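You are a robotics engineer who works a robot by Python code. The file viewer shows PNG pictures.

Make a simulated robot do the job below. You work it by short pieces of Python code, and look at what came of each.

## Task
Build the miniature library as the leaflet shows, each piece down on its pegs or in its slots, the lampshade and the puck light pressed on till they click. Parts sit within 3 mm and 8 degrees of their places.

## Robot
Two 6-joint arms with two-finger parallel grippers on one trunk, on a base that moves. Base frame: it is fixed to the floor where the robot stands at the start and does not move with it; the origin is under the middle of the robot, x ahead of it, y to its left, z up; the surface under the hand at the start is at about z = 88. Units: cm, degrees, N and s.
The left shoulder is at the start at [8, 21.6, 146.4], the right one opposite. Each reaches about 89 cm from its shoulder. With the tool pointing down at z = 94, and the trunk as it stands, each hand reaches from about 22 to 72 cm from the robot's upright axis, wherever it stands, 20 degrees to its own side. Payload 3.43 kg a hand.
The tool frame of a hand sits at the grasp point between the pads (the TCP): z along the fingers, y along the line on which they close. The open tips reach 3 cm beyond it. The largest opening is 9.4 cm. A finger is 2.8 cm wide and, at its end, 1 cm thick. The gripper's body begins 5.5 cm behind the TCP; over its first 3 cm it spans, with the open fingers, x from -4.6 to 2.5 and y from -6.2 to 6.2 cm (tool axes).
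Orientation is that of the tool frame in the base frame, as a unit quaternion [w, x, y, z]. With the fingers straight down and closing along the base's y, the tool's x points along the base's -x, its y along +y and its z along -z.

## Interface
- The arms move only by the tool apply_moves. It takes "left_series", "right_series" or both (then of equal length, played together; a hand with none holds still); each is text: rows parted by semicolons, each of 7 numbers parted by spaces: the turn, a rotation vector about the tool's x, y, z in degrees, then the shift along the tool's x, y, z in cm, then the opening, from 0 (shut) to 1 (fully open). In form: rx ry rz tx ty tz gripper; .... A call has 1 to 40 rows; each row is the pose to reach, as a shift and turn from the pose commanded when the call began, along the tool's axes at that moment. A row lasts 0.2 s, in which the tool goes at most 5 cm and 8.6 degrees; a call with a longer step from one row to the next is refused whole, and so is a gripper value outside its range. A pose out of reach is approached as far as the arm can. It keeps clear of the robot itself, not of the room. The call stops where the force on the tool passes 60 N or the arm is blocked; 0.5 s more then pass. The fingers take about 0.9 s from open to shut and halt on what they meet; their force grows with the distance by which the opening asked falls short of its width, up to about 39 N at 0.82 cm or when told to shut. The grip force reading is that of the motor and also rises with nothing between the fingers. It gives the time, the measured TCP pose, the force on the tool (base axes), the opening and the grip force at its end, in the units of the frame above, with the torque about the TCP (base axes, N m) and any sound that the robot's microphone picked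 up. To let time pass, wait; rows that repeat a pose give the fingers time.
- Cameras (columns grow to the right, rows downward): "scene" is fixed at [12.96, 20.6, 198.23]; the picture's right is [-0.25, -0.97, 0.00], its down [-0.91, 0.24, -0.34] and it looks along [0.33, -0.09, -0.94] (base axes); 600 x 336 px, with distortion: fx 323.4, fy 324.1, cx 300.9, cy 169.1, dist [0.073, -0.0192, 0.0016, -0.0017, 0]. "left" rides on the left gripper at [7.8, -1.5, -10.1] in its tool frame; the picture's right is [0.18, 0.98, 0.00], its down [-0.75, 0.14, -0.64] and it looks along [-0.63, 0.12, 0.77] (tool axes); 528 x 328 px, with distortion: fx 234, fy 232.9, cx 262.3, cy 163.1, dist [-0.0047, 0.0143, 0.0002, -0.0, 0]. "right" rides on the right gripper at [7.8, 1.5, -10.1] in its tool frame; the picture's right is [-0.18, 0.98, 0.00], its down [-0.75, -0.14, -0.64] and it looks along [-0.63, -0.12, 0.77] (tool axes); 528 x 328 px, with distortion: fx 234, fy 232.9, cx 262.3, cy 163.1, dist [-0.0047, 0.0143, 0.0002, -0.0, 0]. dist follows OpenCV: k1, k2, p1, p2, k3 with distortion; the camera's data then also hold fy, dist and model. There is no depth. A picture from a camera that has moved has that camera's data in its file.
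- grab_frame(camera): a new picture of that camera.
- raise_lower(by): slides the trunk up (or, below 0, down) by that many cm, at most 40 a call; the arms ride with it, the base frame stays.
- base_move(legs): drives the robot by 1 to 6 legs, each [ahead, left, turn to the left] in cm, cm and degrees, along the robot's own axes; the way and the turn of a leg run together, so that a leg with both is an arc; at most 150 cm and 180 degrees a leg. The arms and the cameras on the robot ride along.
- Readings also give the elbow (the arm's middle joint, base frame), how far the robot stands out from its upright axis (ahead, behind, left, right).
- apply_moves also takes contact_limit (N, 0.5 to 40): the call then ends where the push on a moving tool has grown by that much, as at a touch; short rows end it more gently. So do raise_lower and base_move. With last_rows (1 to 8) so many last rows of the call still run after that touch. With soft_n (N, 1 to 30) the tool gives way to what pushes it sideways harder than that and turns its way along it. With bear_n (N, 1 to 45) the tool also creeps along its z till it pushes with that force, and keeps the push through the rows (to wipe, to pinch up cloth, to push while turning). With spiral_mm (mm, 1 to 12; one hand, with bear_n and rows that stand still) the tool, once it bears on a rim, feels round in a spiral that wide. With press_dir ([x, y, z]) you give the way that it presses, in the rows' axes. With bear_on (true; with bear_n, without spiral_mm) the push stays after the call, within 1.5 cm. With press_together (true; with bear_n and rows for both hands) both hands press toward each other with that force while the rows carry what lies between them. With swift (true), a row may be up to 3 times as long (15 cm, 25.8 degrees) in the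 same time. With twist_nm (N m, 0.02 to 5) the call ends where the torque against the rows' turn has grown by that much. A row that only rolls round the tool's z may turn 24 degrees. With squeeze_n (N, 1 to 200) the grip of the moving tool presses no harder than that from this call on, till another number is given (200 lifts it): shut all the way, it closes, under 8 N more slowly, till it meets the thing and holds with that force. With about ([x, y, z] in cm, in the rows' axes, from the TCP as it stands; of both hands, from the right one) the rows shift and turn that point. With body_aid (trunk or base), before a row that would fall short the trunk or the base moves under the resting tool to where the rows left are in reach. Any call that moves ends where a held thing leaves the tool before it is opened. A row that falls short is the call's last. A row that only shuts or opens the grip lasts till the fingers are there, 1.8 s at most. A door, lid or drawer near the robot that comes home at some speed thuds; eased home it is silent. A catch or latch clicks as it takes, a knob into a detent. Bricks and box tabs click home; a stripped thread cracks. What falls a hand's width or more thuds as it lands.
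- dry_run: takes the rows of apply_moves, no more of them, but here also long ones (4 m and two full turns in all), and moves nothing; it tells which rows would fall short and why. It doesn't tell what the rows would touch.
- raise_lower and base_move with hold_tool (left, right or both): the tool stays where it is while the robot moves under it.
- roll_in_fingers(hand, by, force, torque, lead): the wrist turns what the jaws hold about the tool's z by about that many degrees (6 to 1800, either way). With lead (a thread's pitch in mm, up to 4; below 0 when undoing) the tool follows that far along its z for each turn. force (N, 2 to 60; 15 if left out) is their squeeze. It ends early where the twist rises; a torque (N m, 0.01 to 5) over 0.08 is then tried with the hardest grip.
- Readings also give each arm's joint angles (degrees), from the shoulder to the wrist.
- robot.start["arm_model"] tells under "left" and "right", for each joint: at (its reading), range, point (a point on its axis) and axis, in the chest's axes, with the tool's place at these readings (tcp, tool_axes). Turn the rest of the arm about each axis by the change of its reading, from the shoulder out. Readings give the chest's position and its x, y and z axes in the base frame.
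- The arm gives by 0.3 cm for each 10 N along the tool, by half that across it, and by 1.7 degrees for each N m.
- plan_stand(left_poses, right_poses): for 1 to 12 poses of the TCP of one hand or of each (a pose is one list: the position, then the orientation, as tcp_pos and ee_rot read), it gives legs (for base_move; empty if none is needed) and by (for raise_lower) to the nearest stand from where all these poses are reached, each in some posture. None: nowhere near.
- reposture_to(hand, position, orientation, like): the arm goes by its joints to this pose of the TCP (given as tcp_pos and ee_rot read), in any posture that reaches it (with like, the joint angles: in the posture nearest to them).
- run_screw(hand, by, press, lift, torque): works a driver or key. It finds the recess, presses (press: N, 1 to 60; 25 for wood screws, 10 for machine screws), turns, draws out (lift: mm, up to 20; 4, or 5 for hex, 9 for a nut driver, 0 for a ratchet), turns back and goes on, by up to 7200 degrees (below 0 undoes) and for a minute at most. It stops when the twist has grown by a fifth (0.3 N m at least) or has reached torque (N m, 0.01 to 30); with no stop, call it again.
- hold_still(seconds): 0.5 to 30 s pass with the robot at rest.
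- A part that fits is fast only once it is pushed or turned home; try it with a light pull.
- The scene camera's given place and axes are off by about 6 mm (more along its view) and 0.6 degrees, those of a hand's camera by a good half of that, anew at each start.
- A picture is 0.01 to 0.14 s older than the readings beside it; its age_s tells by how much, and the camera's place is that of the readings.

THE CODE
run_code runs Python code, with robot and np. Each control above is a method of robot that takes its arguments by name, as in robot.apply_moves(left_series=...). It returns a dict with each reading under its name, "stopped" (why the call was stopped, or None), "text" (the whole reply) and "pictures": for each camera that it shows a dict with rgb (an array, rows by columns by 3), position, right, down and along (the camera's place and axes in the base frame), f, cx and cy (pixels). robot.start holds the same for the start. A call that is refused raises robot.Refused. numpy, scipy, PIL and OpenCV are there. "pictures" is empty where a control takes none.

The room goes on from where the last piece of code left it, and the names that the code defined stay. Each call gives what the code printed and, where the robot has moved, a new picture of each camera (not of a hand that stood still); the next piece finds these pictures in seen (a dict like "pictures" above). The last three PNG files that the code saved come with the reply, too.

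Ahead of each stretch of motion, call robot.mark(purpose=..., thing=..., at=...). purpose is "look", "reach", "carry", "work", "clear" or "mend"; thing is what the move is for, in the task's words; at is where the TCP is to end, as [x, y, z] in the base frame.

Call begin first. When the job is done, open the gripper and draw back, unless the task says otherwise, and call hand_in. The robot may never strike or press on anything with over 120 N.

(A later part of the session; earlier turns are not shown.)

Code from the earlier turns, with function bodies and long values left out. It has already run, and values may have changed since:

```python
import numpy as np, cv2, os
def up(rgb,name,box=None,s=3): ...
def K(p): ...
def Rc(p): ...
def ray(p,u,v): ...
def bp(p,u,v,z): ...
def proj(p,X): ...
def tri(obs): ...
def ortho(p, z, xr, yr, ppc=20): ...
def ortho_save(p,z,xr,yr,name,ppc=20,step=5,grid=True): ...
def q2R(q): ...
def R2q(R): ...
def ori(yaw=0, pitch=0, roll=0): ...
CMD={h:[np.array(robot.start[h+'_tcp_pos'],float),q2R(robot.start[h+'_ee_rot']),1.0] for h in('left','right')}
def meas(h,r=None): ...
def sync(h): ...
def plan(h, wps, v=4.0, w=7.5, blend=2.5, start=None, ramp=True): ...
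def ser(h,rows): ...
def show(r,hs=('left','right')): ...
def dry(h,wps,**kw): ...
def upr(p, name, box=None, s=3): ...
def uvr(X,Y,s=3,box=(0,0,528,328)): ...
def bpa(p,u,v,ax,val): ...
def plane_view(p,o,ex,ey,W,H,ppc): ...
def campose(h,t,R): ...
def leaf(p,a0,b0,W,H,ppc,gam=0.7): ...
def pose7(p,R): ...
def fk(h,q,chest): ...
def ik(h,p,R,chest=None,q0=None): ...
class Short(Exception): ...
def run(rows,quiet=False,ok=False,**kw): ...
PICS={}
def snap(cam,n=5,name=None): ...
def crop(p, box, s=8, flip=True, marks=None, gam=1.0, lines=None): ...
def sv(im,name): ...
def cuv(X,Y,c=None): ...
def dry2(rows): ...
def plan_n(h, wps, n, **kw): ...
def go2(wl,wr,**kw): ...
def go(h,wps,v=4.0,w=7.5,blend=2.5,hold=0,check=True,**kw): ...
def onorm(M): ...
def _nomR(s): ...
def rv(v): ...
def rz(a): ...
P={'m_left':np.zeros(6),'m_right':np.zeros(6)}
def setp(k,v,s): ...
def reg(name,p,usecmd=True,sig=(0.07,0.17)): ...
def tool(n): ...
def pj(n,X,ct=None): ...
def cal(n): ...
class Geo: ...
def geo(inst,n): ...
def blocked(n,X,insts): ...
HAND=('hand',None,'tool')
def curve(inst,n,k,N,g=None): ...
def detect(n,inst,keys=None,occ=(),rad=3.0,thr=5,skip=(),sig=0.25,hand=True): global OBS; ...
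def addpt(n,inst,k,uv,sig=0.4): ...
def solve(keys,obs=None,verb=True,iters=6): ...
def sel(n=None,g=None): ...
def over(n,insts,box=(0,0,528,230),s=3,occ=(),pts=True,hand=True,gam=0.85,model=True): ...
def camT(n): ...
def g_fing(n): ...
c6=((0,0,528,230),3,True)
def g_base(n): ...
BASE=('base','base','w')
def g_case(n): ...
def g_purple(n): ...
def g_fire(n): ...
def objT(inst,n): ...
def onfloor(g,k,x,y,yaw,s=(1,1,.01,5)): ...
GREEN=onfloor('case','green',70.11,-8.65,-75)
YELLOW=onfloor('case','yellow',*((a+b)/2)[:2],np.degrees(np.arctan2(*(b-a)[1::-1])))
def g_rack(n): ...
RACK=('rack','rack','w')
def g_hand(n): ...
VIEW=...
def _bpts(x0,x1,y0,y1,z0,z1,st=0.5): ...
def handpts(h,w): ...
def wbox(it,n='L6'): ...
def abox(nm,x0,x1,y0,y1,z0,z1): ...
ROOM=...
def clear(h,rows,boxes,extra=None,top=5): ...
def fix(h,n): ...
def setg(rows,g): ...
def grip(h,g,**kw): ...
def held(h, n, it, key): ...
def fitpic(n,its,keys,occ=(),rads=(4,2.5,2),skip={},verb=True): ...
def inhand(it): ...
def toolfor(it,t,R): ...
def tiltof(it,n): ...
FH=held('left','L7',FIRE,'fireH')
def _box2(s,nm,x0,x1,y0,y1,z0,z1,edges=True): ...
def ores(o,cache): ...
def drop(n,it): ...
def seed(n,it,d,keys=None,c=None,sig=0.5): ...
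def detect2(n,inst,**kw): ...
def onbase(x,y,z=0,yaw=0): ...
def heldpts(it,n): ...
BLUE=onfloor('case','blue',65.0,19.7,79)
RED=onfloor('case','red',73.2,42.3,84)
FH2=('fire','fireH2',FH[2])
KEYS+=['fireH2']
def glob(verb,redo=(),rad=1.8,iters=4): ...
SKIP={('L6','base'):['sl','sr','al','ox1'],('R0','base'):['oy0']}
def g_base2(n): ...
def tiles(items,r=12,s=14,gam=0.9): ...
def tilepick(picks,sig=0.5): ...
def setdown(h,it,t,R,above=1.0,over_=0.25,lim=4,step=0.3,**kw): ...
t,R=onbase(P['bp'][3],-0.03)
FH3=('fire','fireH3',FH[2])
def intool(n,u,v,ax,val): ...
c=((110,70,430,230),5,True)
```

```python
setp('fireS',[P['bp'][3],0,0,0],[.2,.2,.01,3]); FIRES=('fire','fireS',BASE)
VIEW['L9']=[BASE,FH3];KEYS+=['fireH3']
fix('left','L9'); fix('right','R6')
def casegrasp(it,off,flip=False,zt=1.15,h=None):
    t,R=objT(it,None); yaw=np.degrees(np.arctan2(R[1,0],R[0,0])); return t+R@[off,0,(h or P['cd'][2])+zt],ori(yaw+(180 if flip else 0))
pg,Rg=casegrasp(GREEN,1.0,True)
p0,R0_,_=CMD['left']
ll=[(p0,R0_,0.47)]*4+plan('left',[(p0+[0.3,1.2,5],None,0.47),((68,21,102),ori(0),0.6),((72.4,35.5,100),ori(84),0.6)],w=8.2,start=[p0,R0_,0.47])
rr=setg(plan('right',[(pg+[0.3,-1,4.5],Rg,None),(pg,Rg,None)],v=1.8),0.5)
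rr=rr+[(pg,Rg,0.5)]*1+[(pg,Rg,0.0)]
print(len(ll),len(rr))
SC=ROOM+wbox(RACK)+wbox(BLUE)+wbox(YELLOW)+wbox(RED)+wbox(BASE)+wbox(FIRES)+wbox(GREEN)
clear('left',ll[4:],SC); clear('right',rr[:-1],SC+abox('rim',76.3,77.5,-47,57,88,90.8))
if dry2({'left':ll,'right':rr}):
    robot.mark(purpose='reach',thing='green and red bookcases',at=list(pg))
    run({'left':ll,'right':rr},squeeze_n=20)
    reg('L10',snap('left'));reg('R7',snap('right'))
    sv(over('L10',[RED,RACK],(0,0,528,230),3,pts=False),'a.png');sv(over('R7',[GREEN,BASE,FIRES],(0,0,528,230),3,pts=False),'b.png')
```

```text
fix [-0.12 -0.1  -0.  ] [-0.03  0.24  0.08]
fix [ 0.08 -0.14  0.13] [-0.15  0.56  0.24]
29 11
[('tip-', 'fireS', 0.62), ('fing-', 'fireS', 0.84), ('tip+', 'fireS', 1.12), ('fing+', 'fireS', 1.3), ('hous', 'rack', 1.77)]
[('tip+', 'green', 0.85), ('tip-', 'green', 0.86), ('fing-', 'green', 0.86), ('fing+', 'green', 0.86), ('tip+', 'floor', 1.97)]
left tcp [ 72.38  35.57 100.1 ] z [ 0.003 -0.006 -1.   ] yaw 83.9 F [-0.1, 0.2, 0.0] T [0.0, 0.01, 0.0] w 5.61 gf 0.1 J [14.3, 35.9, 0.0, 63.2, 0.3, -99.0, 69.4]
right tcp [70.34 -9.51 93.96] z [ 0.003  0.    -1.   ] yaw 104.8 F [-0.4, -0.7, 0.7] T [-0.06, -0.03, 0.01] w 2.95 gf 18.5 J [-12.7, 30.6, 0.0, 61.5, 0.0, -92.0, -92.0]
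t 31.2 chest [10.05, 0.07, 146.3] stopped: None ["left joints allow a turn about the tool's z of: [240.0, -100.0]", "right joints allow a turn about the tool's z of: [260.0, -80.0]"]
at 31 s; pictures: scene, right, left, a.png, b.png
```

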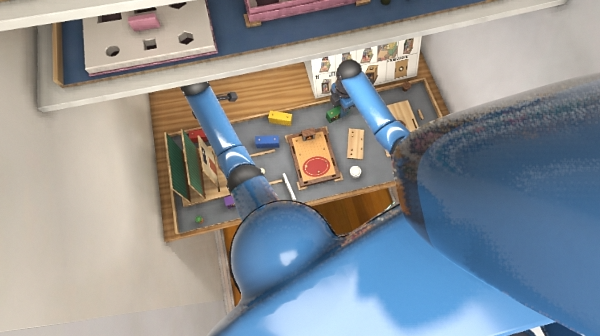

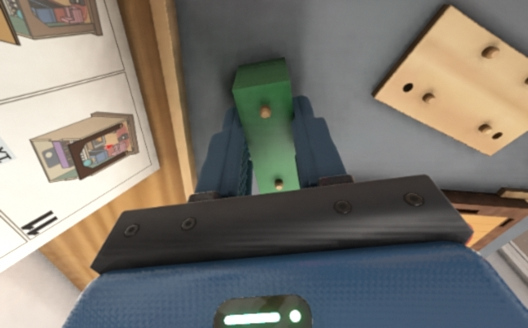

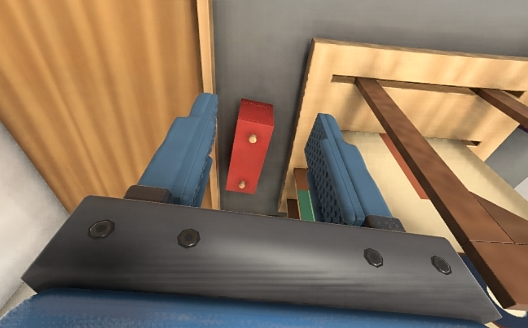

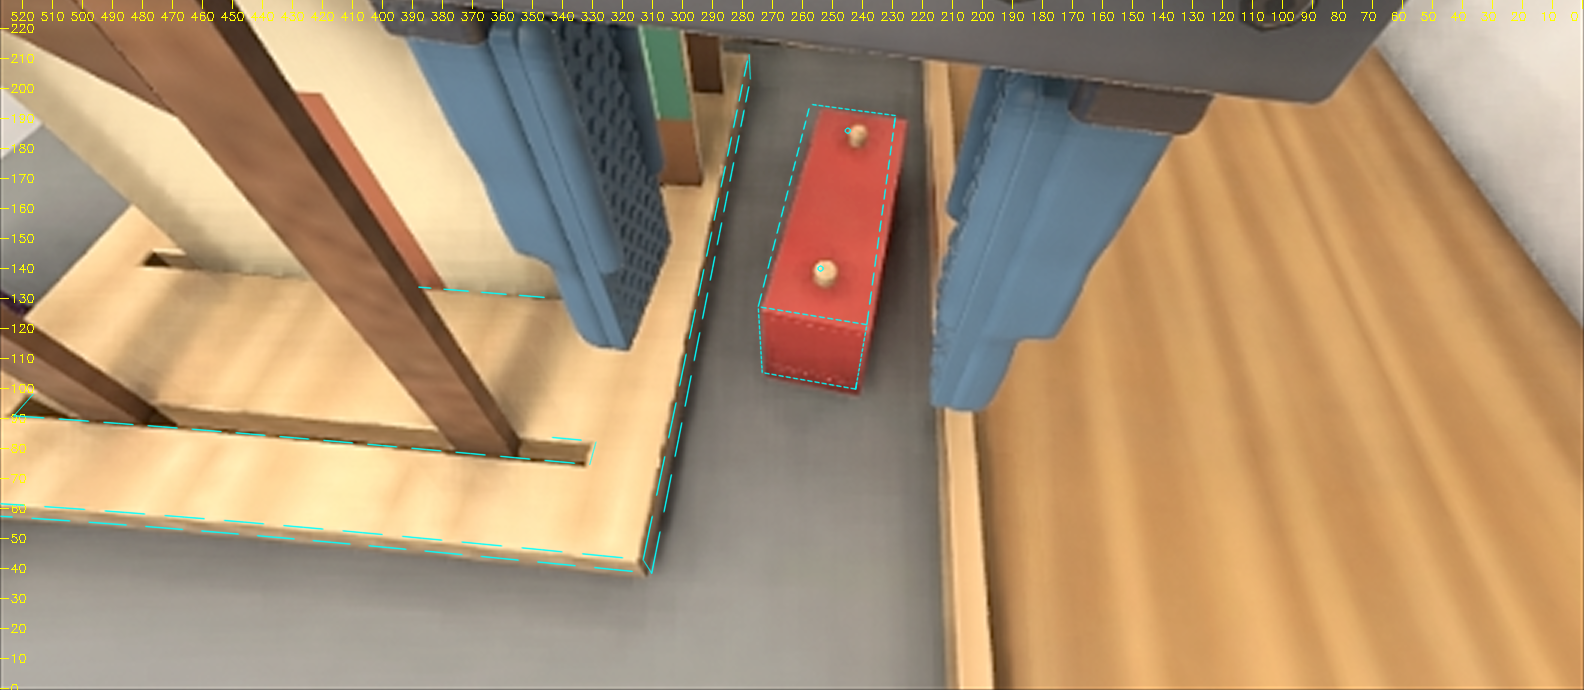

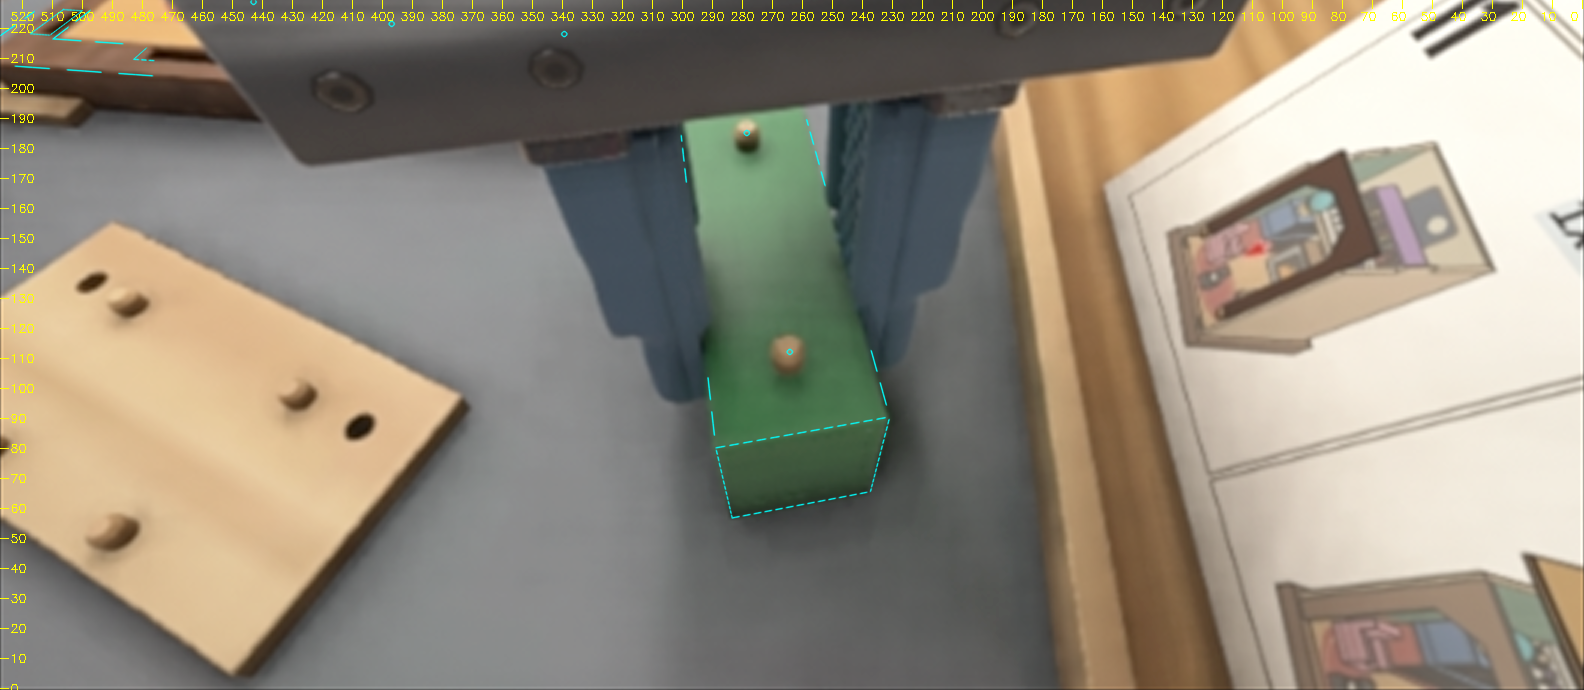

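```python
def blob(n,it,k,r=7,sig=0.4):
    t,R=objT(it,n); X=R@np.array(geo(it,n).Pt[k])+t; uv=pj(n,X)[0]
    if blocked(n,X[None],[HAND])[0] or not(8<uv[0]<520 and 8<uv[1]<320): return
    o,Rc_=camT(n); rp=234*0.3/((X-o)@Rc_[:,2]); r=int(rp*1.6+2.5)
    for _ in range(2):
        u,v=np.round(uv).astype(int); im=PICS[n]['rgb'][max(0,v-r):v+r+1,max(0,u-r):u+r+1].astype(float)+8
        if im.shape[:2]!=(2*r+1,2*r+1): return
        ch=im/im.sum(2,keepdims=True); Y,Xx=np.mgrid[-r:r+1,-r:r+1]; rr=np.hypot(Xx,Y)
        bg=np.median(ch[(rr>r-1.2)&(rr<=r+.3)],0); d=np.linalg.norm(ch-bg,axis=2); w=np.clip(d/np.percentile(d[rr<rp*.7+.5],40)*2-.5,0,1)*(rr<r-.5)
        uv=np.array([u+(w*Xx).sum()/w.sum(),v+(w*Y).sum()/w.sum()])
    addpt(n,it,k,uv,sig)
def casefit(n,it,keys,occ=(),rads=(4,2.5,1.5),verb=True):
    fitpic(n,[it],keys,occ,rads[:-1],verb=False)
    for k in('p-','p+'): blob(n,it,k)
    fitpic(n,[it],keys,occ,rads[-1:],verb=verb)
seed('L10',RED,{'p-':(825,271),'p+':(857,134),'b001':(872,327),'b011':(760,308)},c=c6)
fitpic('L10',[RACK],['p_L10'],skip={'rack':['ox00','oy00','oy10','ox10','oz']})
casefit('L10',RED,['red'])
GH=held('right','R7',GREEN,'greenH'); casefit('R7',GH,['greenH']); print(tiltof(GH,'R7'))
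VIEW['L10']=[RACK,RED];VIEW['R7']=[GH];KEYS+=['red','greenH'];SKIP[('L10','rack')]=['ox00','oy00','oy10','ox10','oz']
glob(['m_left','m_right','zf','base','cd','red','greenH','rack','rd','p_L10'])
q=cal('L10')
for nm,v in[('wall1 end',(703,184)),('wall2 end',(723,93)),('arch foot',(520,458)),('arch foot2',(152,404)),('back foot',(200,268))]: print(nm,bp(q,*cuv(*v,c6),P['rack'][2]).round(2))
print('rim',bp(q,*cuv(948,450,c6),90.8),bp(q,*cuv(935,450,c6),88.8))
pr,Rr=casegrasp(RED,-1.4)
ll=setg(plan('left',[(pr+[0,-0.8,4.3],Rr,None),(pr,Rr,None)],v=1.8),0.48)
print(pr); clear('left',ll,ROOM+wbox(RACK)+wbox(RED)+abox('rim',76.0,77.5,-47,57,88,90.8),top=7)
sv(np.hstack([over('L10',[RED],(200,80,320,220),6),over('R7',[GH],(200,55,320,195),6)]),'a.png')
```

```text
rms 0.37 med 0.23 n 8
  red [73.43, 42.2, 88.8, 82.37] +- [0.03, 0.03, 0.01, 0.48]
rms 0.30 med 0.18 n 416
  p_L10 [0.1, 0.11, -0.02, -0.02, 0.01, 0.18] +- [0.03, 0.02, 0.04, 0.1, 0.13, 0.06]
rms 0.24 med 0.16 n 602
  red [73.53, 42.22, 88.8, 82.18] +- [0.01, 0.01, 0.01, 0.09]
rms 0.20 med 0.13 n 144
  greenH [-1.03, 0.02, -5.23, -0.35, 0.01, -0.05] +- [0.01, 0.01, 0.03, 0.1, 0.2, 0.13]
(array([70.09, -8.56, 88.73]), 'yaw -75.5', 'lean(x,y)', array([-0.,  0.]))
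rms 0.35 med 0.17 n 5566
  m_left [0.04, -0.04, 1.08, 0.39, -0.41, -0.02] +- [0.02, 0.03, 0.05, 0.06, 0.08, 0.08]
  m_right [-0.54, 0.45, 0.0, -0.06, -0.01, -0.23] +- [0.02, 0.04, 0.05, 0.06, 0.11, 0.11]
  zf [88.79] +- [0.06]
  base [55.96, 4.92, 90.54, -0.8] +- [0.05, 0.04, 0.06, 0.11]
  cd [4.17, 1.49, 3.99, 2.81] +- [0.01, 0.0, 0.02, 0.02]
  rack [59.08, 42.45, 90.22, -0.61] +- [0.05, 0.04, 0.06, 0.1]
  rd [9.95, 10.02, 7.99, 0.32, 5.02] +- [0.03, 0.02, 0.03, 0.01, 0.01]
  red [73.45, 42.16, 88.8, 82.12] +- [0.06, 0.05, 0.01, 0.14]
  greenH [-1.05, 0.03, -5.25, -0.34, 0.01, -0.06] +- [0.04, 0.01, 0.06, 0.15, 0.21, 0.18]
  p_L10 [0.04, 0.07, -0.01, -0.13, 0.17, 0.12] +- [0.06, 0.05, 0.04, 0.11, 0.12, 0.1]
wall1 end [68.47 44.81 90.22]
wall2 end [68.47 49.76 90.22]
arch foot [65.19 34.61 90.22]
arch foot2 [54.43 35.29 90.22]
back foot [52.85 39.79 90.22]
rim [76.62507249 35.57933486 90.8       ] [76.63302323 36.3160474  88.8       ]
[73.25851354 40.773609   93.9331239 ]
[('tip-', 'rim', 0.13), ('hous', 'rack', 0.22), ('tip+', 'red', 0.73), ('fing+', 'red', 0.77), ('fing-', 'red', 0.77), ('tip-', 'red', 0.77), ('plate', 'rack', 0.79)]
at 31 s; pictures: a.png
```

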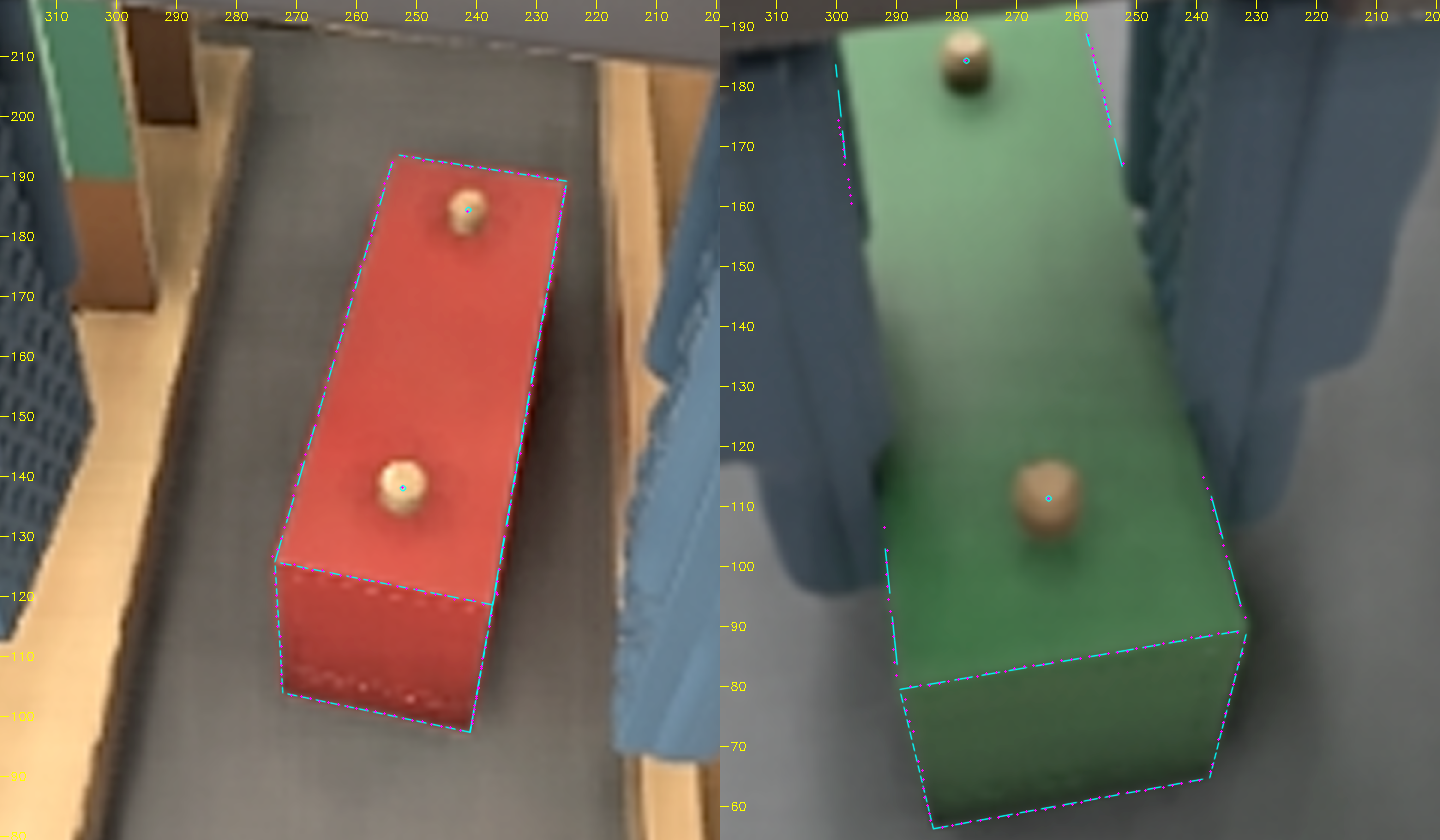

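```python
fix('left','L10');fix('right','R7')
pr,Rr=casegrasp(RED,-2.0)
ll=setg(plan('left',[(pr+[0,-0.8,4.3],Rr,None),(pr,Rr,None)],v=1.3),0.43); ll+=[(pr,Rr,0.43),(pr,Rr,0)]
xc=(P['bp'][0]+P['bp'][1])/2; yc=P['bp'][2]
ph,Rh=toolfor(GH,*onbase(xc,-yc,1.3,180)); p0=CMD['right'][0]
rr=plan('right',[(p0+[-0.3,0,3.8],None,None),(ph+[0.3,-1.3,1.8],Rh,None),(ph,Rh,None)])
RIM=abox('rim',76.6,77.5,-47,57,88,90.8)
clear('left',ll[:-1],ROOM+wbox(RACK)+wbox(RED)+RIM); clear('right',rr[1:],ROOM+wbox(BASE)+wbox(FIRES)+RIM,heldpts(GH,'R7'))
print(len(ll),len(rr))
if dry2({'left':ll,'right':rr}):
    robot.mark(purpose='carry',thing='green bookcase',at=list(ph))
    run({'left':ll,'right':rr},squeeze_n=20)
    reg('L11',snap('left'));reg('R8',snap('right'))
    sv(over('R8',[GH,BASE,FIRES],(0,0,528,230),3,pts=False),'b.png')
```

```text
fix [0.02 0.16 0.03] [-0.34  0.07  0.09]
fix [-0.02 -0.06  0.04] [ 0.05 -0.12 -0.  ]
[('tip-', 'rim', 0.27), ('tip+', 'red', 0.5), ('tip-', 'red', 0.53), ('fing-', 'red', 0.53), ('fing+', 'red', 0.53)]
[('held', 'fireS', 0.64), ('held', 'base', 1.3), ('fing+', 'fireS', 1.7), ('tip+', 'fireS', 1.71), ('tip-', 'fireS', 2.48)]
11 18
left tcp [73.38 40.15 94.08] z [ 0.003  0.008 -1.   ] yaw 82.1 F [-0.7, 0.4, 0.4] T [0.01, -0.03, -0.02] w 2.94 gf 18.4 J [18.2, 42.2, 0.0, 41.0, -0.4, -82.8, 63.9]
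right tcp [58.81  0.39 97.07] z [ 0.     0.002 -1.   ] yaw -0.2 F [0.4, -0.6, -0.4] T [0.01, 0.04, 0.0] w 2.95 gf 18.1 J [-28.1, 17.9, 0.0, 86.9, 0.0, -104.8, 28.5]
t 35.3 chest [10.03, 0.05, 146.3] stopped: None ["left joints allow a turn about the tool's z of: [230.0, -100.0]", "right joints allow a turn about the tool's z of: [140.0, -200.0]"]
at 35 s; pictures: scene, right, left, b.png
```

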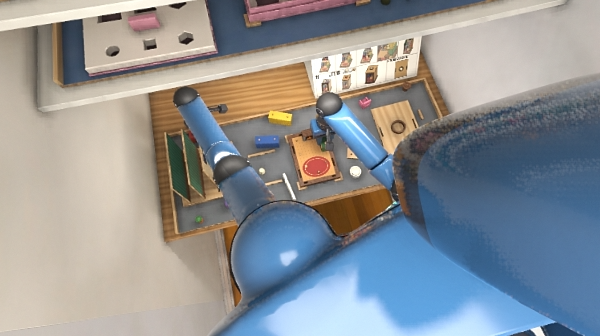

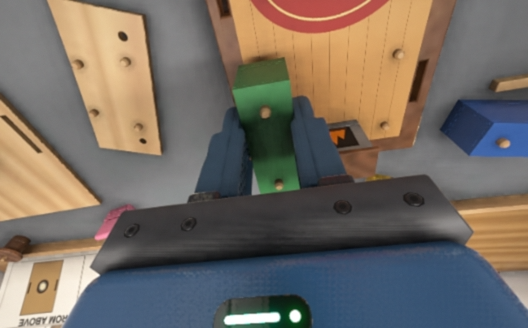

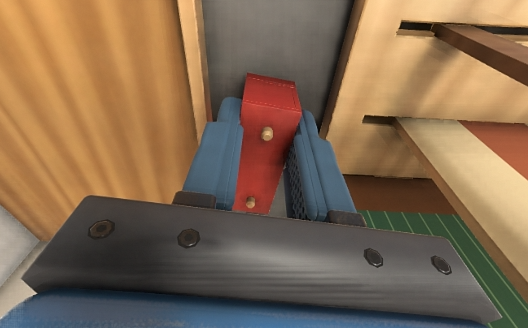

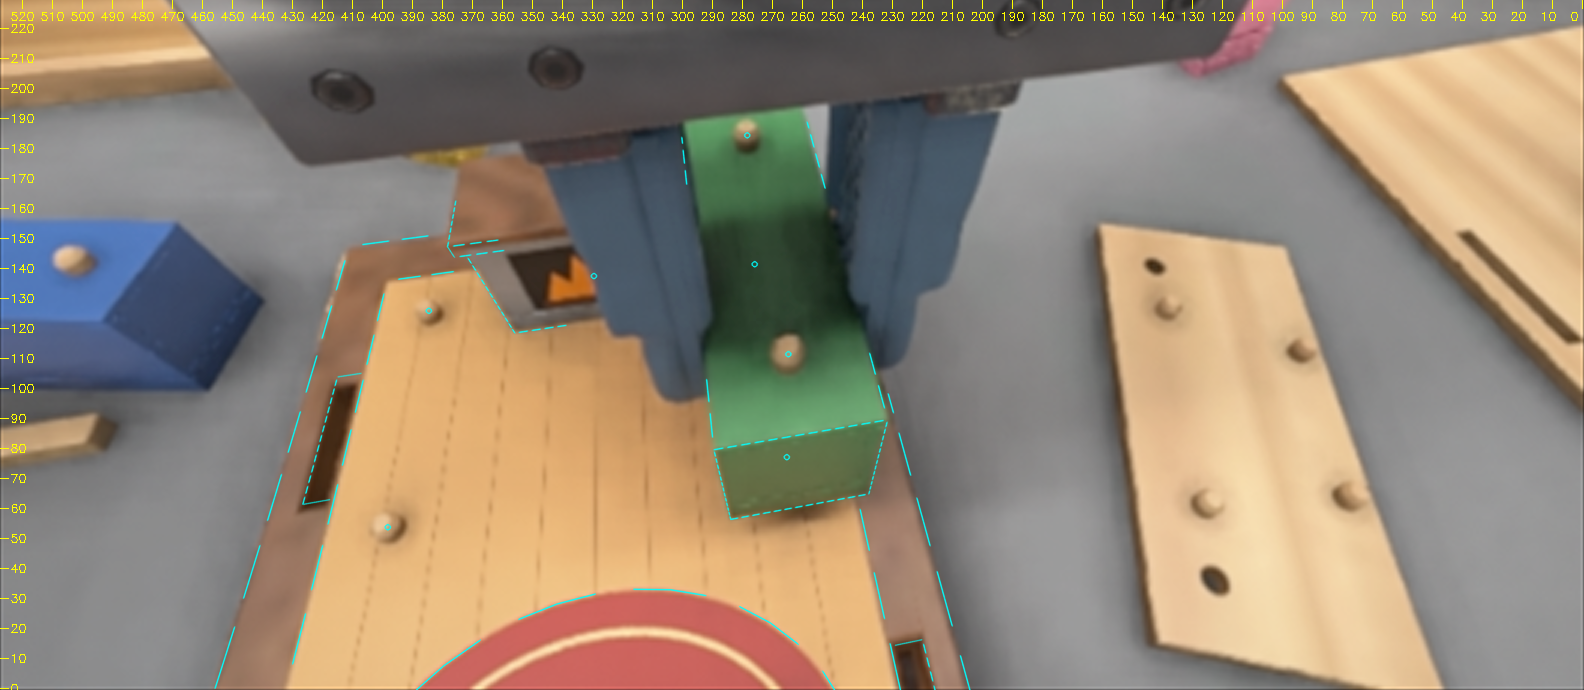

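```python
P['bd'][10:12]=[2.05,5.2]
for k,v in dict(lb=(429,311),lf=(388,526)).items(): addpt('R8',BASE,k,cuv(*v,c6),0.5)
fitpic('R8',[BASE],['p_R8'],occ=[GH,FIRES],rads=(3,2))
casefit('R8',GH,['greenH'],rads=(2,1.5)); fitpic('R8',[FIRES],['fireS'],occ=[GH],rads=(2,1.5))
RH=held('left','L11',RED,'redH'); fitpic('L11',[RACK],['p_L11'],occ=[RH],skip={'rack':['ox00','oy00','oy10','ox10','oz']}); casefit('L11',RH,['redH']); SKIP[('L11','rack')]=SKIP[('L10','rack')]
VIEW['R8']=[BASE,GH,FIRES];VIEW['L11']=[RACK,RH];KEYS+=['fireS','redH']
glob(['m_left','m_right','zf','base','bd','bp','cd','greenH','fireS','p_R8','redH'],redo=['R8'])
xc=(P['bp'][0]+P['bp'][1])/2; yc=P['bp'][2]
t,R=onbase(xc,-yc,0,180); print(tiltof(GH,'R8'),t,tiltof(RH,'L11'))
fix('right','R8')
robot.mark(purpose='carry',thing='green bookcase',at=list(toolfor(GH,t,R)[0]))
r=setdown('right',GH,t,R,above=0.9)
reg('R9',snap('right'),usecmd=False)
fitpic('R9',[BASE,FIRES],['p_R9'],occ=[GH],rads=(3,2),verb=False)
def reheld(it,key):
    setp(key,P[it[1]].copy(),[.3,.3,.3,3,3,3]); return (it[0],key,it[2])
GH2=reheld(GH,'greenH2'); casefit('R9',GH2,['greenH2'],rads=(2,1.5)); print(tiltof(GH2,'R9'),t)
```

```text
rms 0.47 med 0.32 n 359
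  p_R8 [-0.05, -0.06, 0.1, -0.08, -0.05, -0.2] +- [0.01, 0.02, 0.02, 0.14, 0.1, 0.04]
rms 0.41 med 0.23 n 506
  greenH [-1.08, 0.01, -5.27, -0.16, -0.11, 0.15] +- [0.01, 0.01, 0.03, 0.1, 0.2, 0.14]
rms 0.40 med 0.24 n 549
  fireS [7.17, 0.01, 0.0, 1.54] +- [0.03, 0.01, 0.01, 0.96]
rms 0.25 med 0.16 n 211
  p_L11 [-0.07, -0.04, 0.02, 0.05, -0.08, 0.18] +- [0.01, 0.02, 0.03, 0.14, 0.14, 0.08]
rms 0.22 med 0.13 n 365
  redH [2.12, -0.03, -5.21, -0.33, -0.36, -0.11] +- [0.01, 0.01, 0.03, 0.12, 0.12, 0.14]
rms 0.35 med 0.18 n 6498
  m_left [0.02, -0.04, 1.06, 0.35, -0.41, -0.06] +- [0.02, 0.03, 0.04, 0.06, 0.07, 0.08]
  m_right [-0.52, 0.43, -0.02, -0.01, -0.08, -0.18] +- [0.02, 0.04, 0.05, 0.06, 0.1, 0.1]
  zf [88.77] +- [0.05]
  base [55.97, 4.92, 90.52, -0.78] +- [0.04, 0.04, 0.05, 0.1]
  bd [9.0, 8.3, 5.93, 10.51, 9.78, 7.28, 6.05, 6.63, -7.46, -4.3, 2.06, 5.17, -5.92, -2.82, 3.5, 6.6, -9.82, -9.21, 4.45, 5.77, 8.6, 9.17, 3.11, -4.66, 3.8, 4.97] +- [0.01, 0.04, 0.01, 0.02, 0.04, 0.01, 0.3, 0.01, 0.02, 0.02, 0.03, 0.03, 0.02, 0.02, 0.3, 0.3, 0.01, 0.01, 0.01, 0.02, 0.3, 0.04, 0.03, 0.02, 0.01, 0.02]
  bp [1.26, 6.87, 4.45, 7.03, -3.81, 3.58, -6.98, 0.59, 0.33, -3.74, -3.76] +- [0.03, 0.04, 0.02, 0.07, 0.04, 0.03, 0.03, 0.02, 0.1, 0.05, 0.04]
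  cd [4.18, 1.49, 3.99, 2.81] +- [0.01, 0.0, 0.02, 0.01]
  greenH [-1.08, 0.02, -5.26, -0.29, -0.02, 0.11] +- [0.03, 0.01, 0.06, 0.13, 0.16, 0.14]
  fireS [7.1, 0.01, 0.0, 0.01] +- [0.04, 0.03, 0.01, 0.94]
  redH [2.12, -0.03, -5.21, -0.27, -0.33, -0.09] +- [0.03, 0.01, 0.06, 0.14, 0.14, 0.17]
  p_R8 [-0.03, -0.04, 0.03, -0.1, -0.15, -0.06] +- [0.04, 0.04, 0.04, 0.14, 0.13, 0.11]
(array([59.88,  0.28, 91.83]), 'yaw 179.3', 'lean(x,y)', array([-0.3, -0. ])) [59.97797152  0.41512201 90.52231326] (array([73.53, 42.22, 88.79]), 'yaw 82.0', 'lean(x,y)', array([-0.4, -0.1]))
fix [-0.1  -0.11  0.  ] [ 0.02 -0.12  0.06]
right tcp [59.    0.57 96.33] z [ 0.  0. -1.] yaw -0.9 F [0.5, 0.7, -0.4] T [0.04, 0.06, 0.01] w 2.95 gf 18.2 J [-28.1, 18.1, 0.0, 85.3, 0.0, -103.4, 29.1]
t 36.8 chest [10.04, 0.05, 146.3] stopped: stopped in row 5 (right hand): the force on the tool changed by as much as was asked; the commanded pose now lies on the row's line, as far along as the tool got ["right joints allow a turn about the tool's z of: [140.0, -200.0]", "stopped in row 5 (right hand): the force on the tool changed by as much as was asked; the commanded pose now lies on the row's line, as far along as the tool got"]
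height over seat 0.55 xy [0.09 0.13]
rms 0.33 med 0.20 n 537
  greenH2 [-1.07, 0.01, -5.26, -0.15, -0.0, 0.05] +- [0.01, 0.01, 0.03, 0.1, 0.2, 0.14]
(array([60.02,  0.45, 91.09]), 'yaw 179.0', 'lean(x,y)', array([-0.2, -0. ])) [59.97797152  0.41512201 90.52231326]
at 37 s; pictures: scene, right
```

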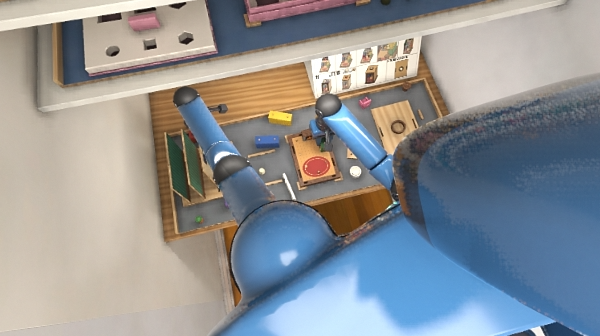

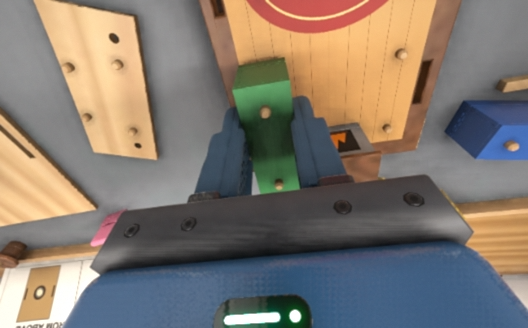

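```python
def press(h,n=8,spiral=None,rows=3,**kw):
    if spiral: kw['spiral_mm']=spiral
    return run({h:[tuple(CMD[h])]*rows},bear_n=n,ok=True,**kw)
robot.mark(purpose='work',thing='green bookcase onto its pegs',at=list(toolfor(GH,t,R)[0]))
r=press('right',8,3)
reg('R10',snap('right'),usecmd=False)
fitpic('R10',[BASE,FIRES],['p_R10'],occ=[GH],rads=(3,2))
GH3=reheld(GH,'greenH3'); casefit('R10',GH3,['greenH3'],rads=(2,1.5)); print(tiltof(GH3,'R10'),t)
sv(over('R10',[GH3,BASE,FIRES],(180,0,480,200),5),'a.png')
```

```text
right tcp [58.8   0.39 95.86] z [ 0.012  0.01  -1.   ] yaw -0.8 F [0.4, 2.9, -0.5] T [0.11, -0.03, -0.04] w 2.95 gf 18.0 J [-28.0, 17.0, 0.0, 86.1, 0.1, -102.2, 28.9]
t 44.4 chest [10.05, 0.09, 146.29] stopped: stopped in row 3 (right hand): it sank and bears again, or is held from two sides; the commanded pose is now the measured one ["right joints allow a turn about the tool's z of: [140.0, -200.0]", 'the right tool went since the first touch: [-0.13, -0.16, -0.26]', 'stopped in row 3 (right hand): it sank and bears again, or is held from two sides; the commanded pose is now the measured one']
rms 0.37 med 0.26 n 416
  p_R10 [-0.0, -0.04, 0.05, -0.01, -0.15, 0.03] +- [0.01, 0.01, 0.01, 0.07, 0.08, 0.04]
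rms 0.33 med 0.20 n 564
  greenH3 [-1.09, 0.02, -5.26, -0.09, 0.0, 0.24] +- [0.01, 0.01, 0.03, 0.09, 0.2, 0.14]
(array([59.93,  0.36, 90.64]), 'yaw 179.1', 'lean(x,y)', array([-1.1, -0.7])) [59.97797152  0.41512201 90.52231326]
at 44 s; pictures: scene, right, a.png
```

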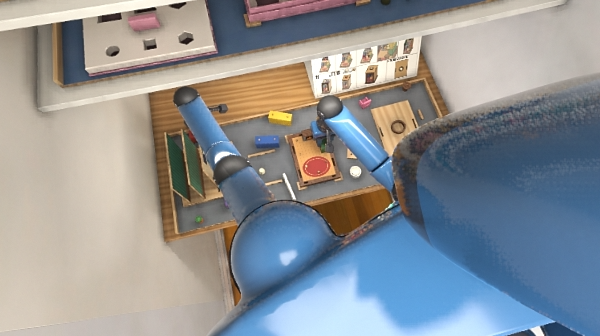

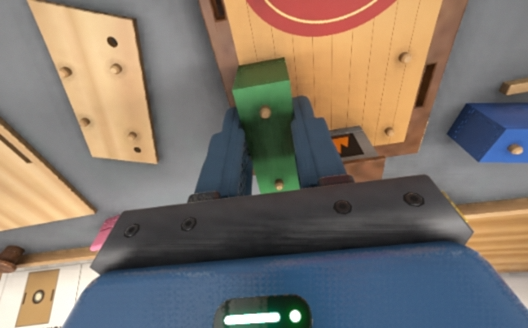

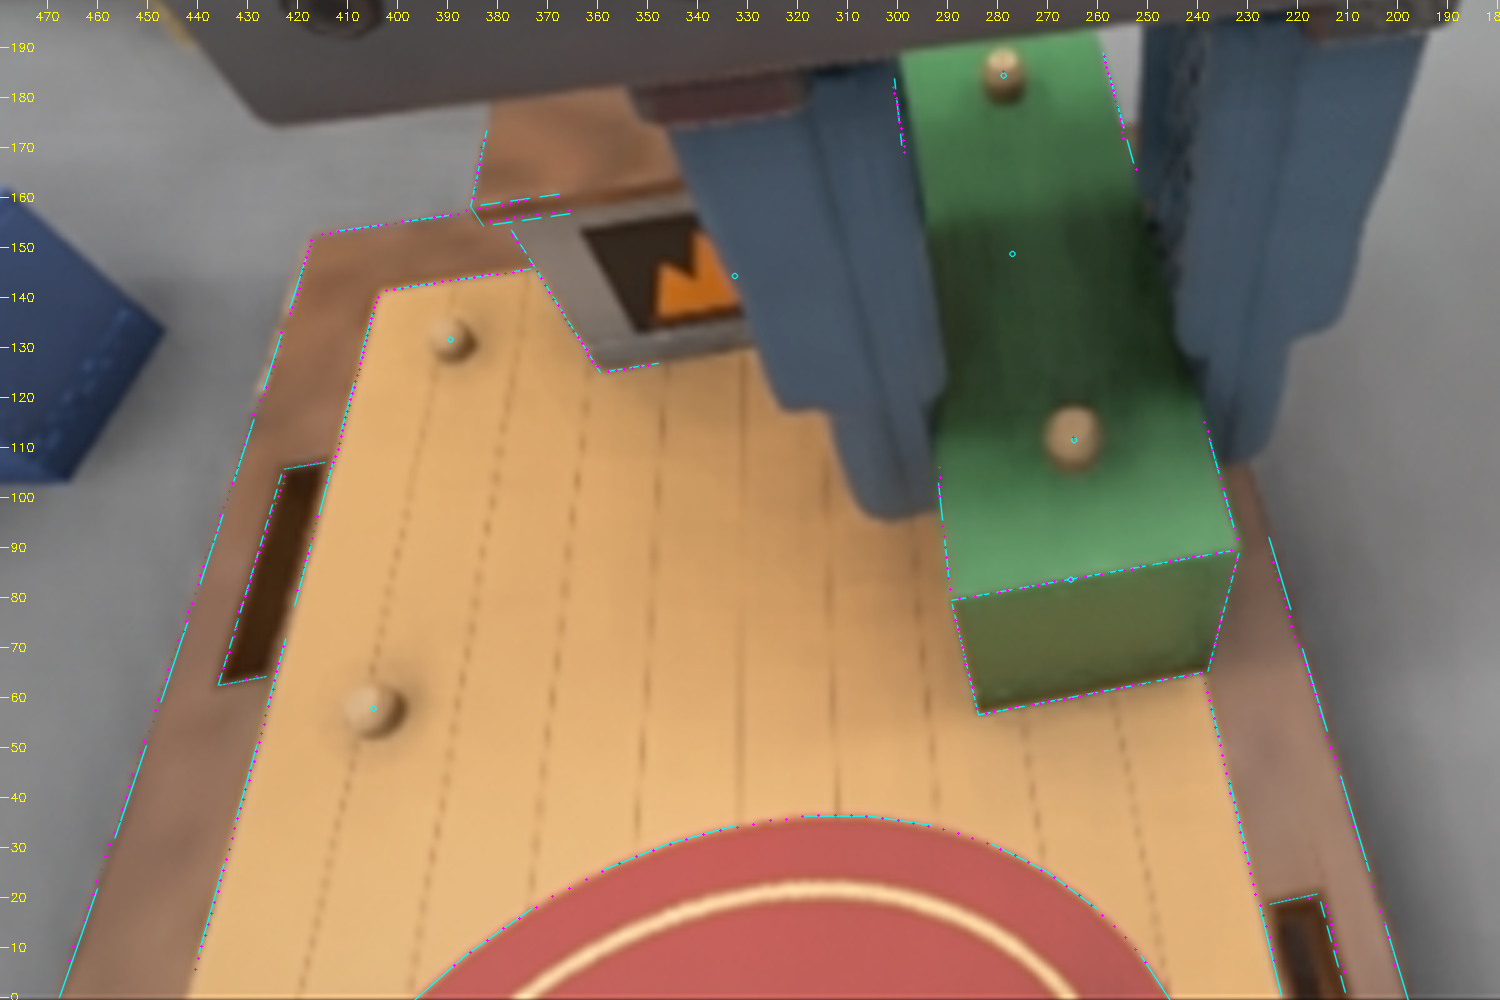

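```python
VIEW['R10']=[BASE,GH3,FIRES];KEYS+=['greenH3']
fix('right','R10');fix('left','L11')
def seated(g,k,x,y,z,yaw): setp(k,[x,y,z,yaw],[.15,.15,.15,2]); return (g,k,BASE)
GREENS=seated('case','greenS',xc,-yc,0,180)
p0,R0_,_=CMD['right']
rr=[(p0,R0_,0.46)]*4+plan('right',[(p0+[0,0,4.5],None,None),((55,-19,99),ori(-22),0.8)],start=[p0,R0_,0.46])
p0=CMD['left'][0]; ph,Rh=toolfor(RH,*onbase(xc-0.03,yc,1.2,0))
ll=plan('left',[(p0+[0,-1,4.2],None,None),((71.5,28,100.3),ori(78),None),(ph+[0.3,3.5,3.6],Rh,None),(ph,Rh,None)])
print(len(ll),len(rr))
SC=ROOM+RIM+wbox(RACK)+abox('blue',62,68,15,25,88,93.5)+abox('yellow',70,76.5,8,17,88,93.5)+wbox(BASE)+wbox(FIRES)+wbox(GREENS)
clear('left',ll[1:],SC,heldpts(RH,'L11'),top=7); clear('right',rr[4:],SC)
if dry2({'left':ll,'right':rr}):
    robot.mark(purpose='carry',thing='red bookcase',at=list(ph))
    run({'left':ll,'right':rr})
    reg('L12',snap('left'));reg('R11',snap('right'))
    sv(over('L12',[RH,BASE,FIRES,GREENS],(0,0,528,230),3,pts=False),'a.png'); sv(crop(PICS['R11'],(0,0,528,230),3),'b.png')
```

```text
fix [-0.05 -0.07  0.03] [ 0.02 -0.2   0.03]
fix [ 0.04 -0.05  0.07] [ 0.37 -0.19  0.15]
18 13
[('held', 'fireS', 0.63), ('held', 'base', 1.2), ('hous', 'rack', 1.5), ('held', 'blue', 1.61), ('held', 'rim', 2.06), ('plate', 'rack', 2.49), ('fing-', 'fireS', 2.56)]
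[('tip+', 'greenS', 0.59), ('tip-', 'greenS', 0.75), ('fing+', 'greenS', 1.39), ('fing-', 'greenS', 1.45), ('tip+', 'fireS', 1.48)]
left tcp [57.95  9.28 96.83] z [ 0.002  0.008 -1.   ] yaw -0.6 F [0.1, 0.2, -0.4] T [0.03, -0.01, -0.02] w 2.94 gf 18.4 J [-17.6, 10.7, 0.0, 96.6, -0.6, -107.3, 16.7]
right tcp [ 55.19 -18.88  98.98] z [-0.006 -0.001 -1.   ] yaw -21.8 F [0.5, -0.2, -1.1] T [-0.01, 0.01, 0.01] w 7.53 gf 0.0 J [-3.8, 4.6, 0.0, 108.4, -0.1, -113.4, 25.7]
t 48.5 chest [10.05, 0.06, 146.3] stopped: None ["left joints allow a turn about the tool's z of: [180.0, -150.0]", "right joints allow a turn about the tool's z of: [140.0, -190.0]"]
at 49 s; pictures: scene, right, left, a.png, b.png
```

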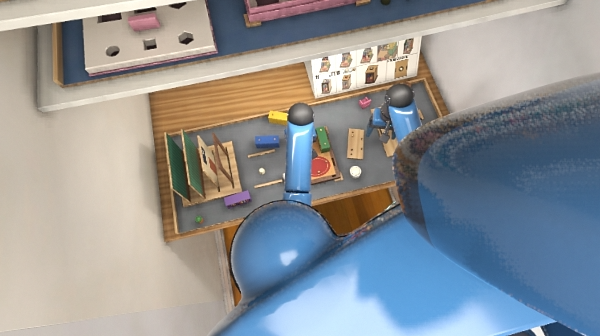

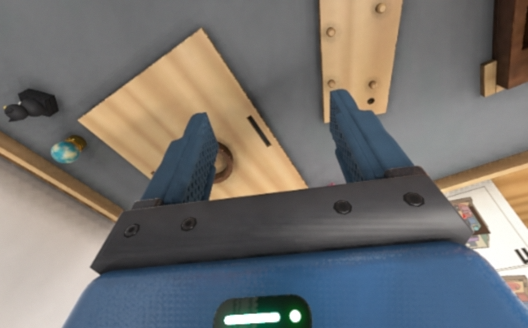

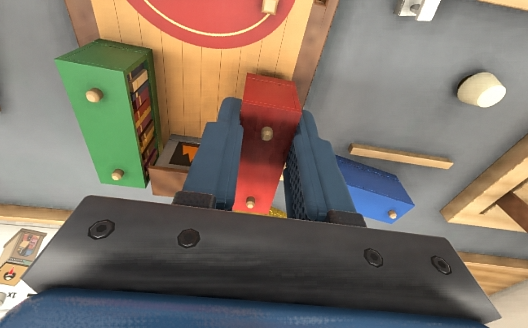

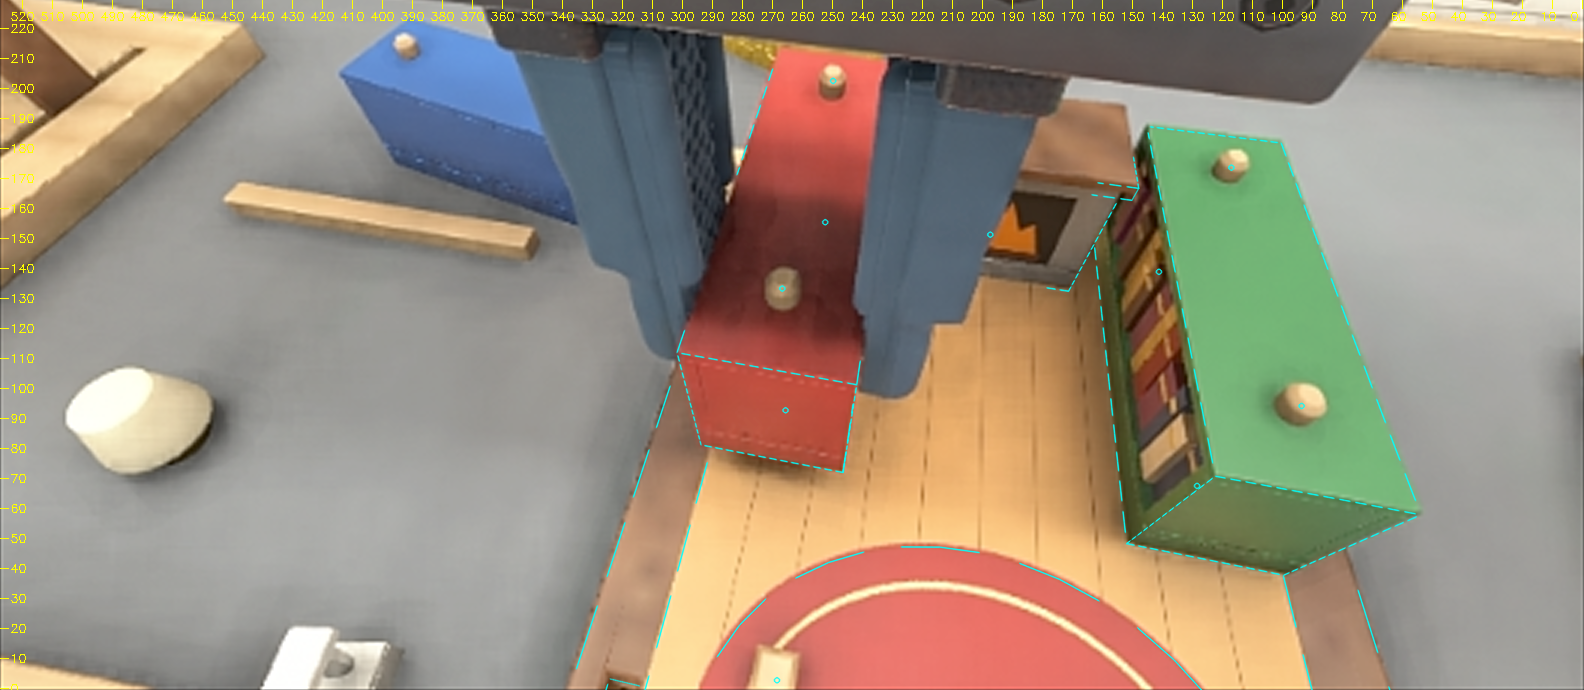

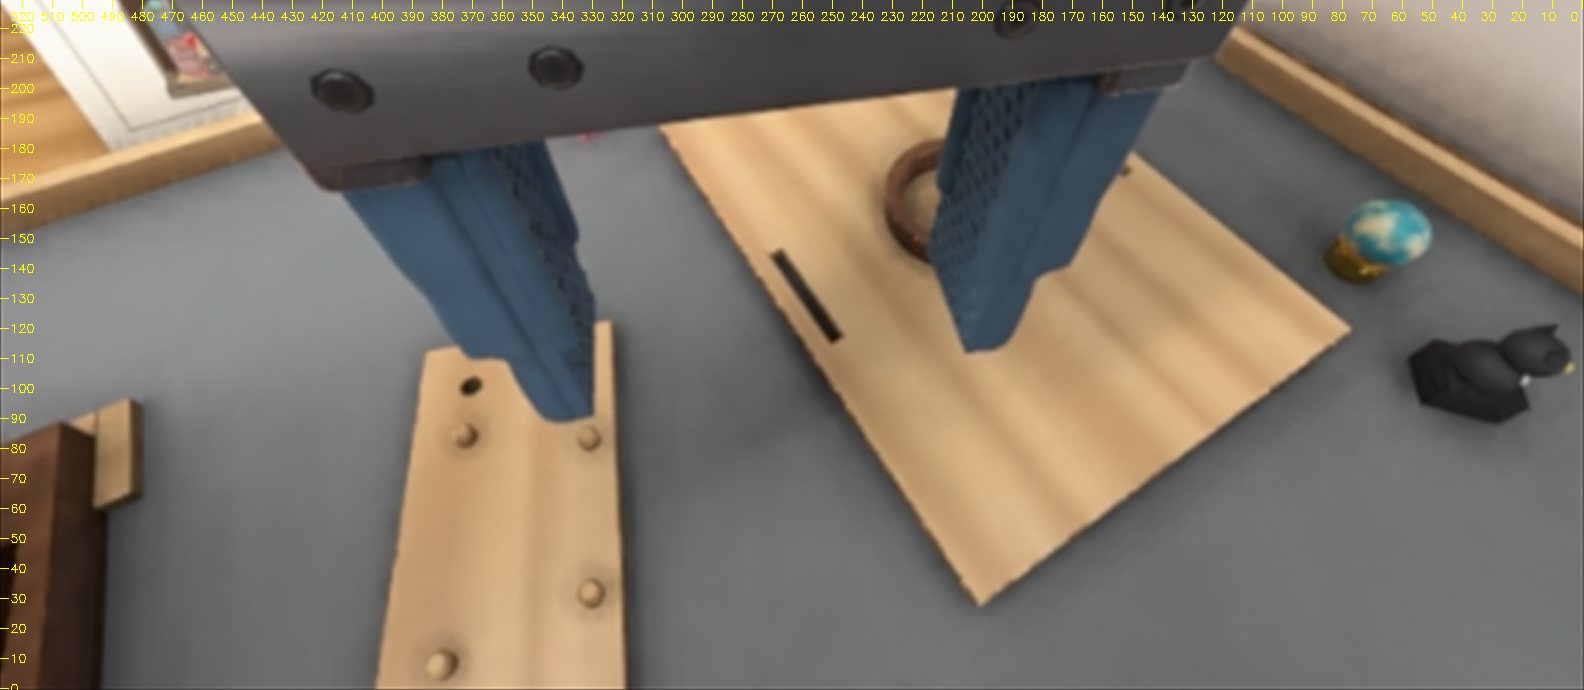

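```python
fitpic('L12',[BASE,FIRES],['p_L12'],occ=[RH,GREENS],rads=(3,2),verb=False)
casefit('L12',GREENS,['greenS'],rads=(2,1.5),verb=False)
RH2=reheld(RH,'redH2'); casefit('L12',RH2,['redH2'],rads=(2,1.5),verb=False)
seed('L12',BLUE,{'p+':(405,45),'b111':(340,74),'b110':(395,162)},c=c6); 
q=cal('R8'); addpt('R8',BLUE,'p-',cuv(73,260,c6)); solve(['blue'],sel(None,['blue']))
for n in('R8','R10','L12'): casefit(n,BLUE,['blue'],rads=(2,1.5),verb=False)
VIEW['L12']=[BASE,FIRES,GREENS,RH2,BLUE];VIEW['R8'].append(BLUE);VIEW['R10'].append(BLUE);KEYS+=['greenS','redH2','blue']
glob(['m_left','m_right','zf','base','bp','cd','greenS','fireS','redH2','blue','p_L12'],redo=['L12'])
print(tiltof(RH2,'L12'))
```

```text
rms 0.79 med 0.39 n 6
  blue [64.89, 19.51, 88.8, 79.54] +- [0.17, 0.04, 0.01, 2.76]
rms 1.01 med 0.49 n 8
  blue [65.01, 19.63, 88.8, 78.89] +- [0.03, 0.03, 0.01, 0.47]
rms 0.34 med 0.17 n 8801
  m_left [0.02, -0.06, 1.04, 0.33, -0.43, -0.05] +- [0.02, 0.02, 0.03, 0.05, 0.07, 0.07]
  m_right [-0.52, 0.42, -0.04, 0.02, -0.09, -0.19] +- [0.01, 0.02, 0.04, 0.05, 0.06, 0.06]
  zf [88.72] +- [0.03]
  base [55.95, 4.91, 90.53, -0.77] +- [0.03, 0.01, 0.03, 0.07]
  bp [1.26, 6.86, 4.45, 7.03, -3.81, 3.58, -6.98, 0.59, 0.33, -3.74, -3.76] +- [0.03, 0.04, 0.02, 0.07, 0.04, 0.03, 0.03, 0.02, 0.1, 0.05, 0.04]
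  cd [4.2, 1.49, 3.98, 2.81] +- [0.01, 0.0, 0.01, 0.01]
  fireS [7.1, -0.02, 0.01, 0.56] +- [0.03, 0.01, 0.01, 0.24]
  greenS [4.0, -4.47, 0.06, 179.88] +- [0.03, 0.02, 0.03, 0.1]
  redH2 [2.09, -0.02, -5.19, -0.16, -0.28, 0.64] +- [0.02, 0.01, 0.04, 0.14, 0.19, 0.15]
  blue [65.09, 19.73, 88.8, 78.11] +- [0.03, 0.04, 0.01, 0.14]
  p_L12 [-0.06, -0.05, -0.0, 0.07, -0.09, -0.11] +- [0.02, 0.02, 0.02, 0.08, 0.09, 0.08]
(array([59.96,  9.27, 91.66]), 'yaw -0.8', 'lean(x,y)', array([ 0.7, -0.3]))
at 49 s; pictures: none, as the robot has not moved
```

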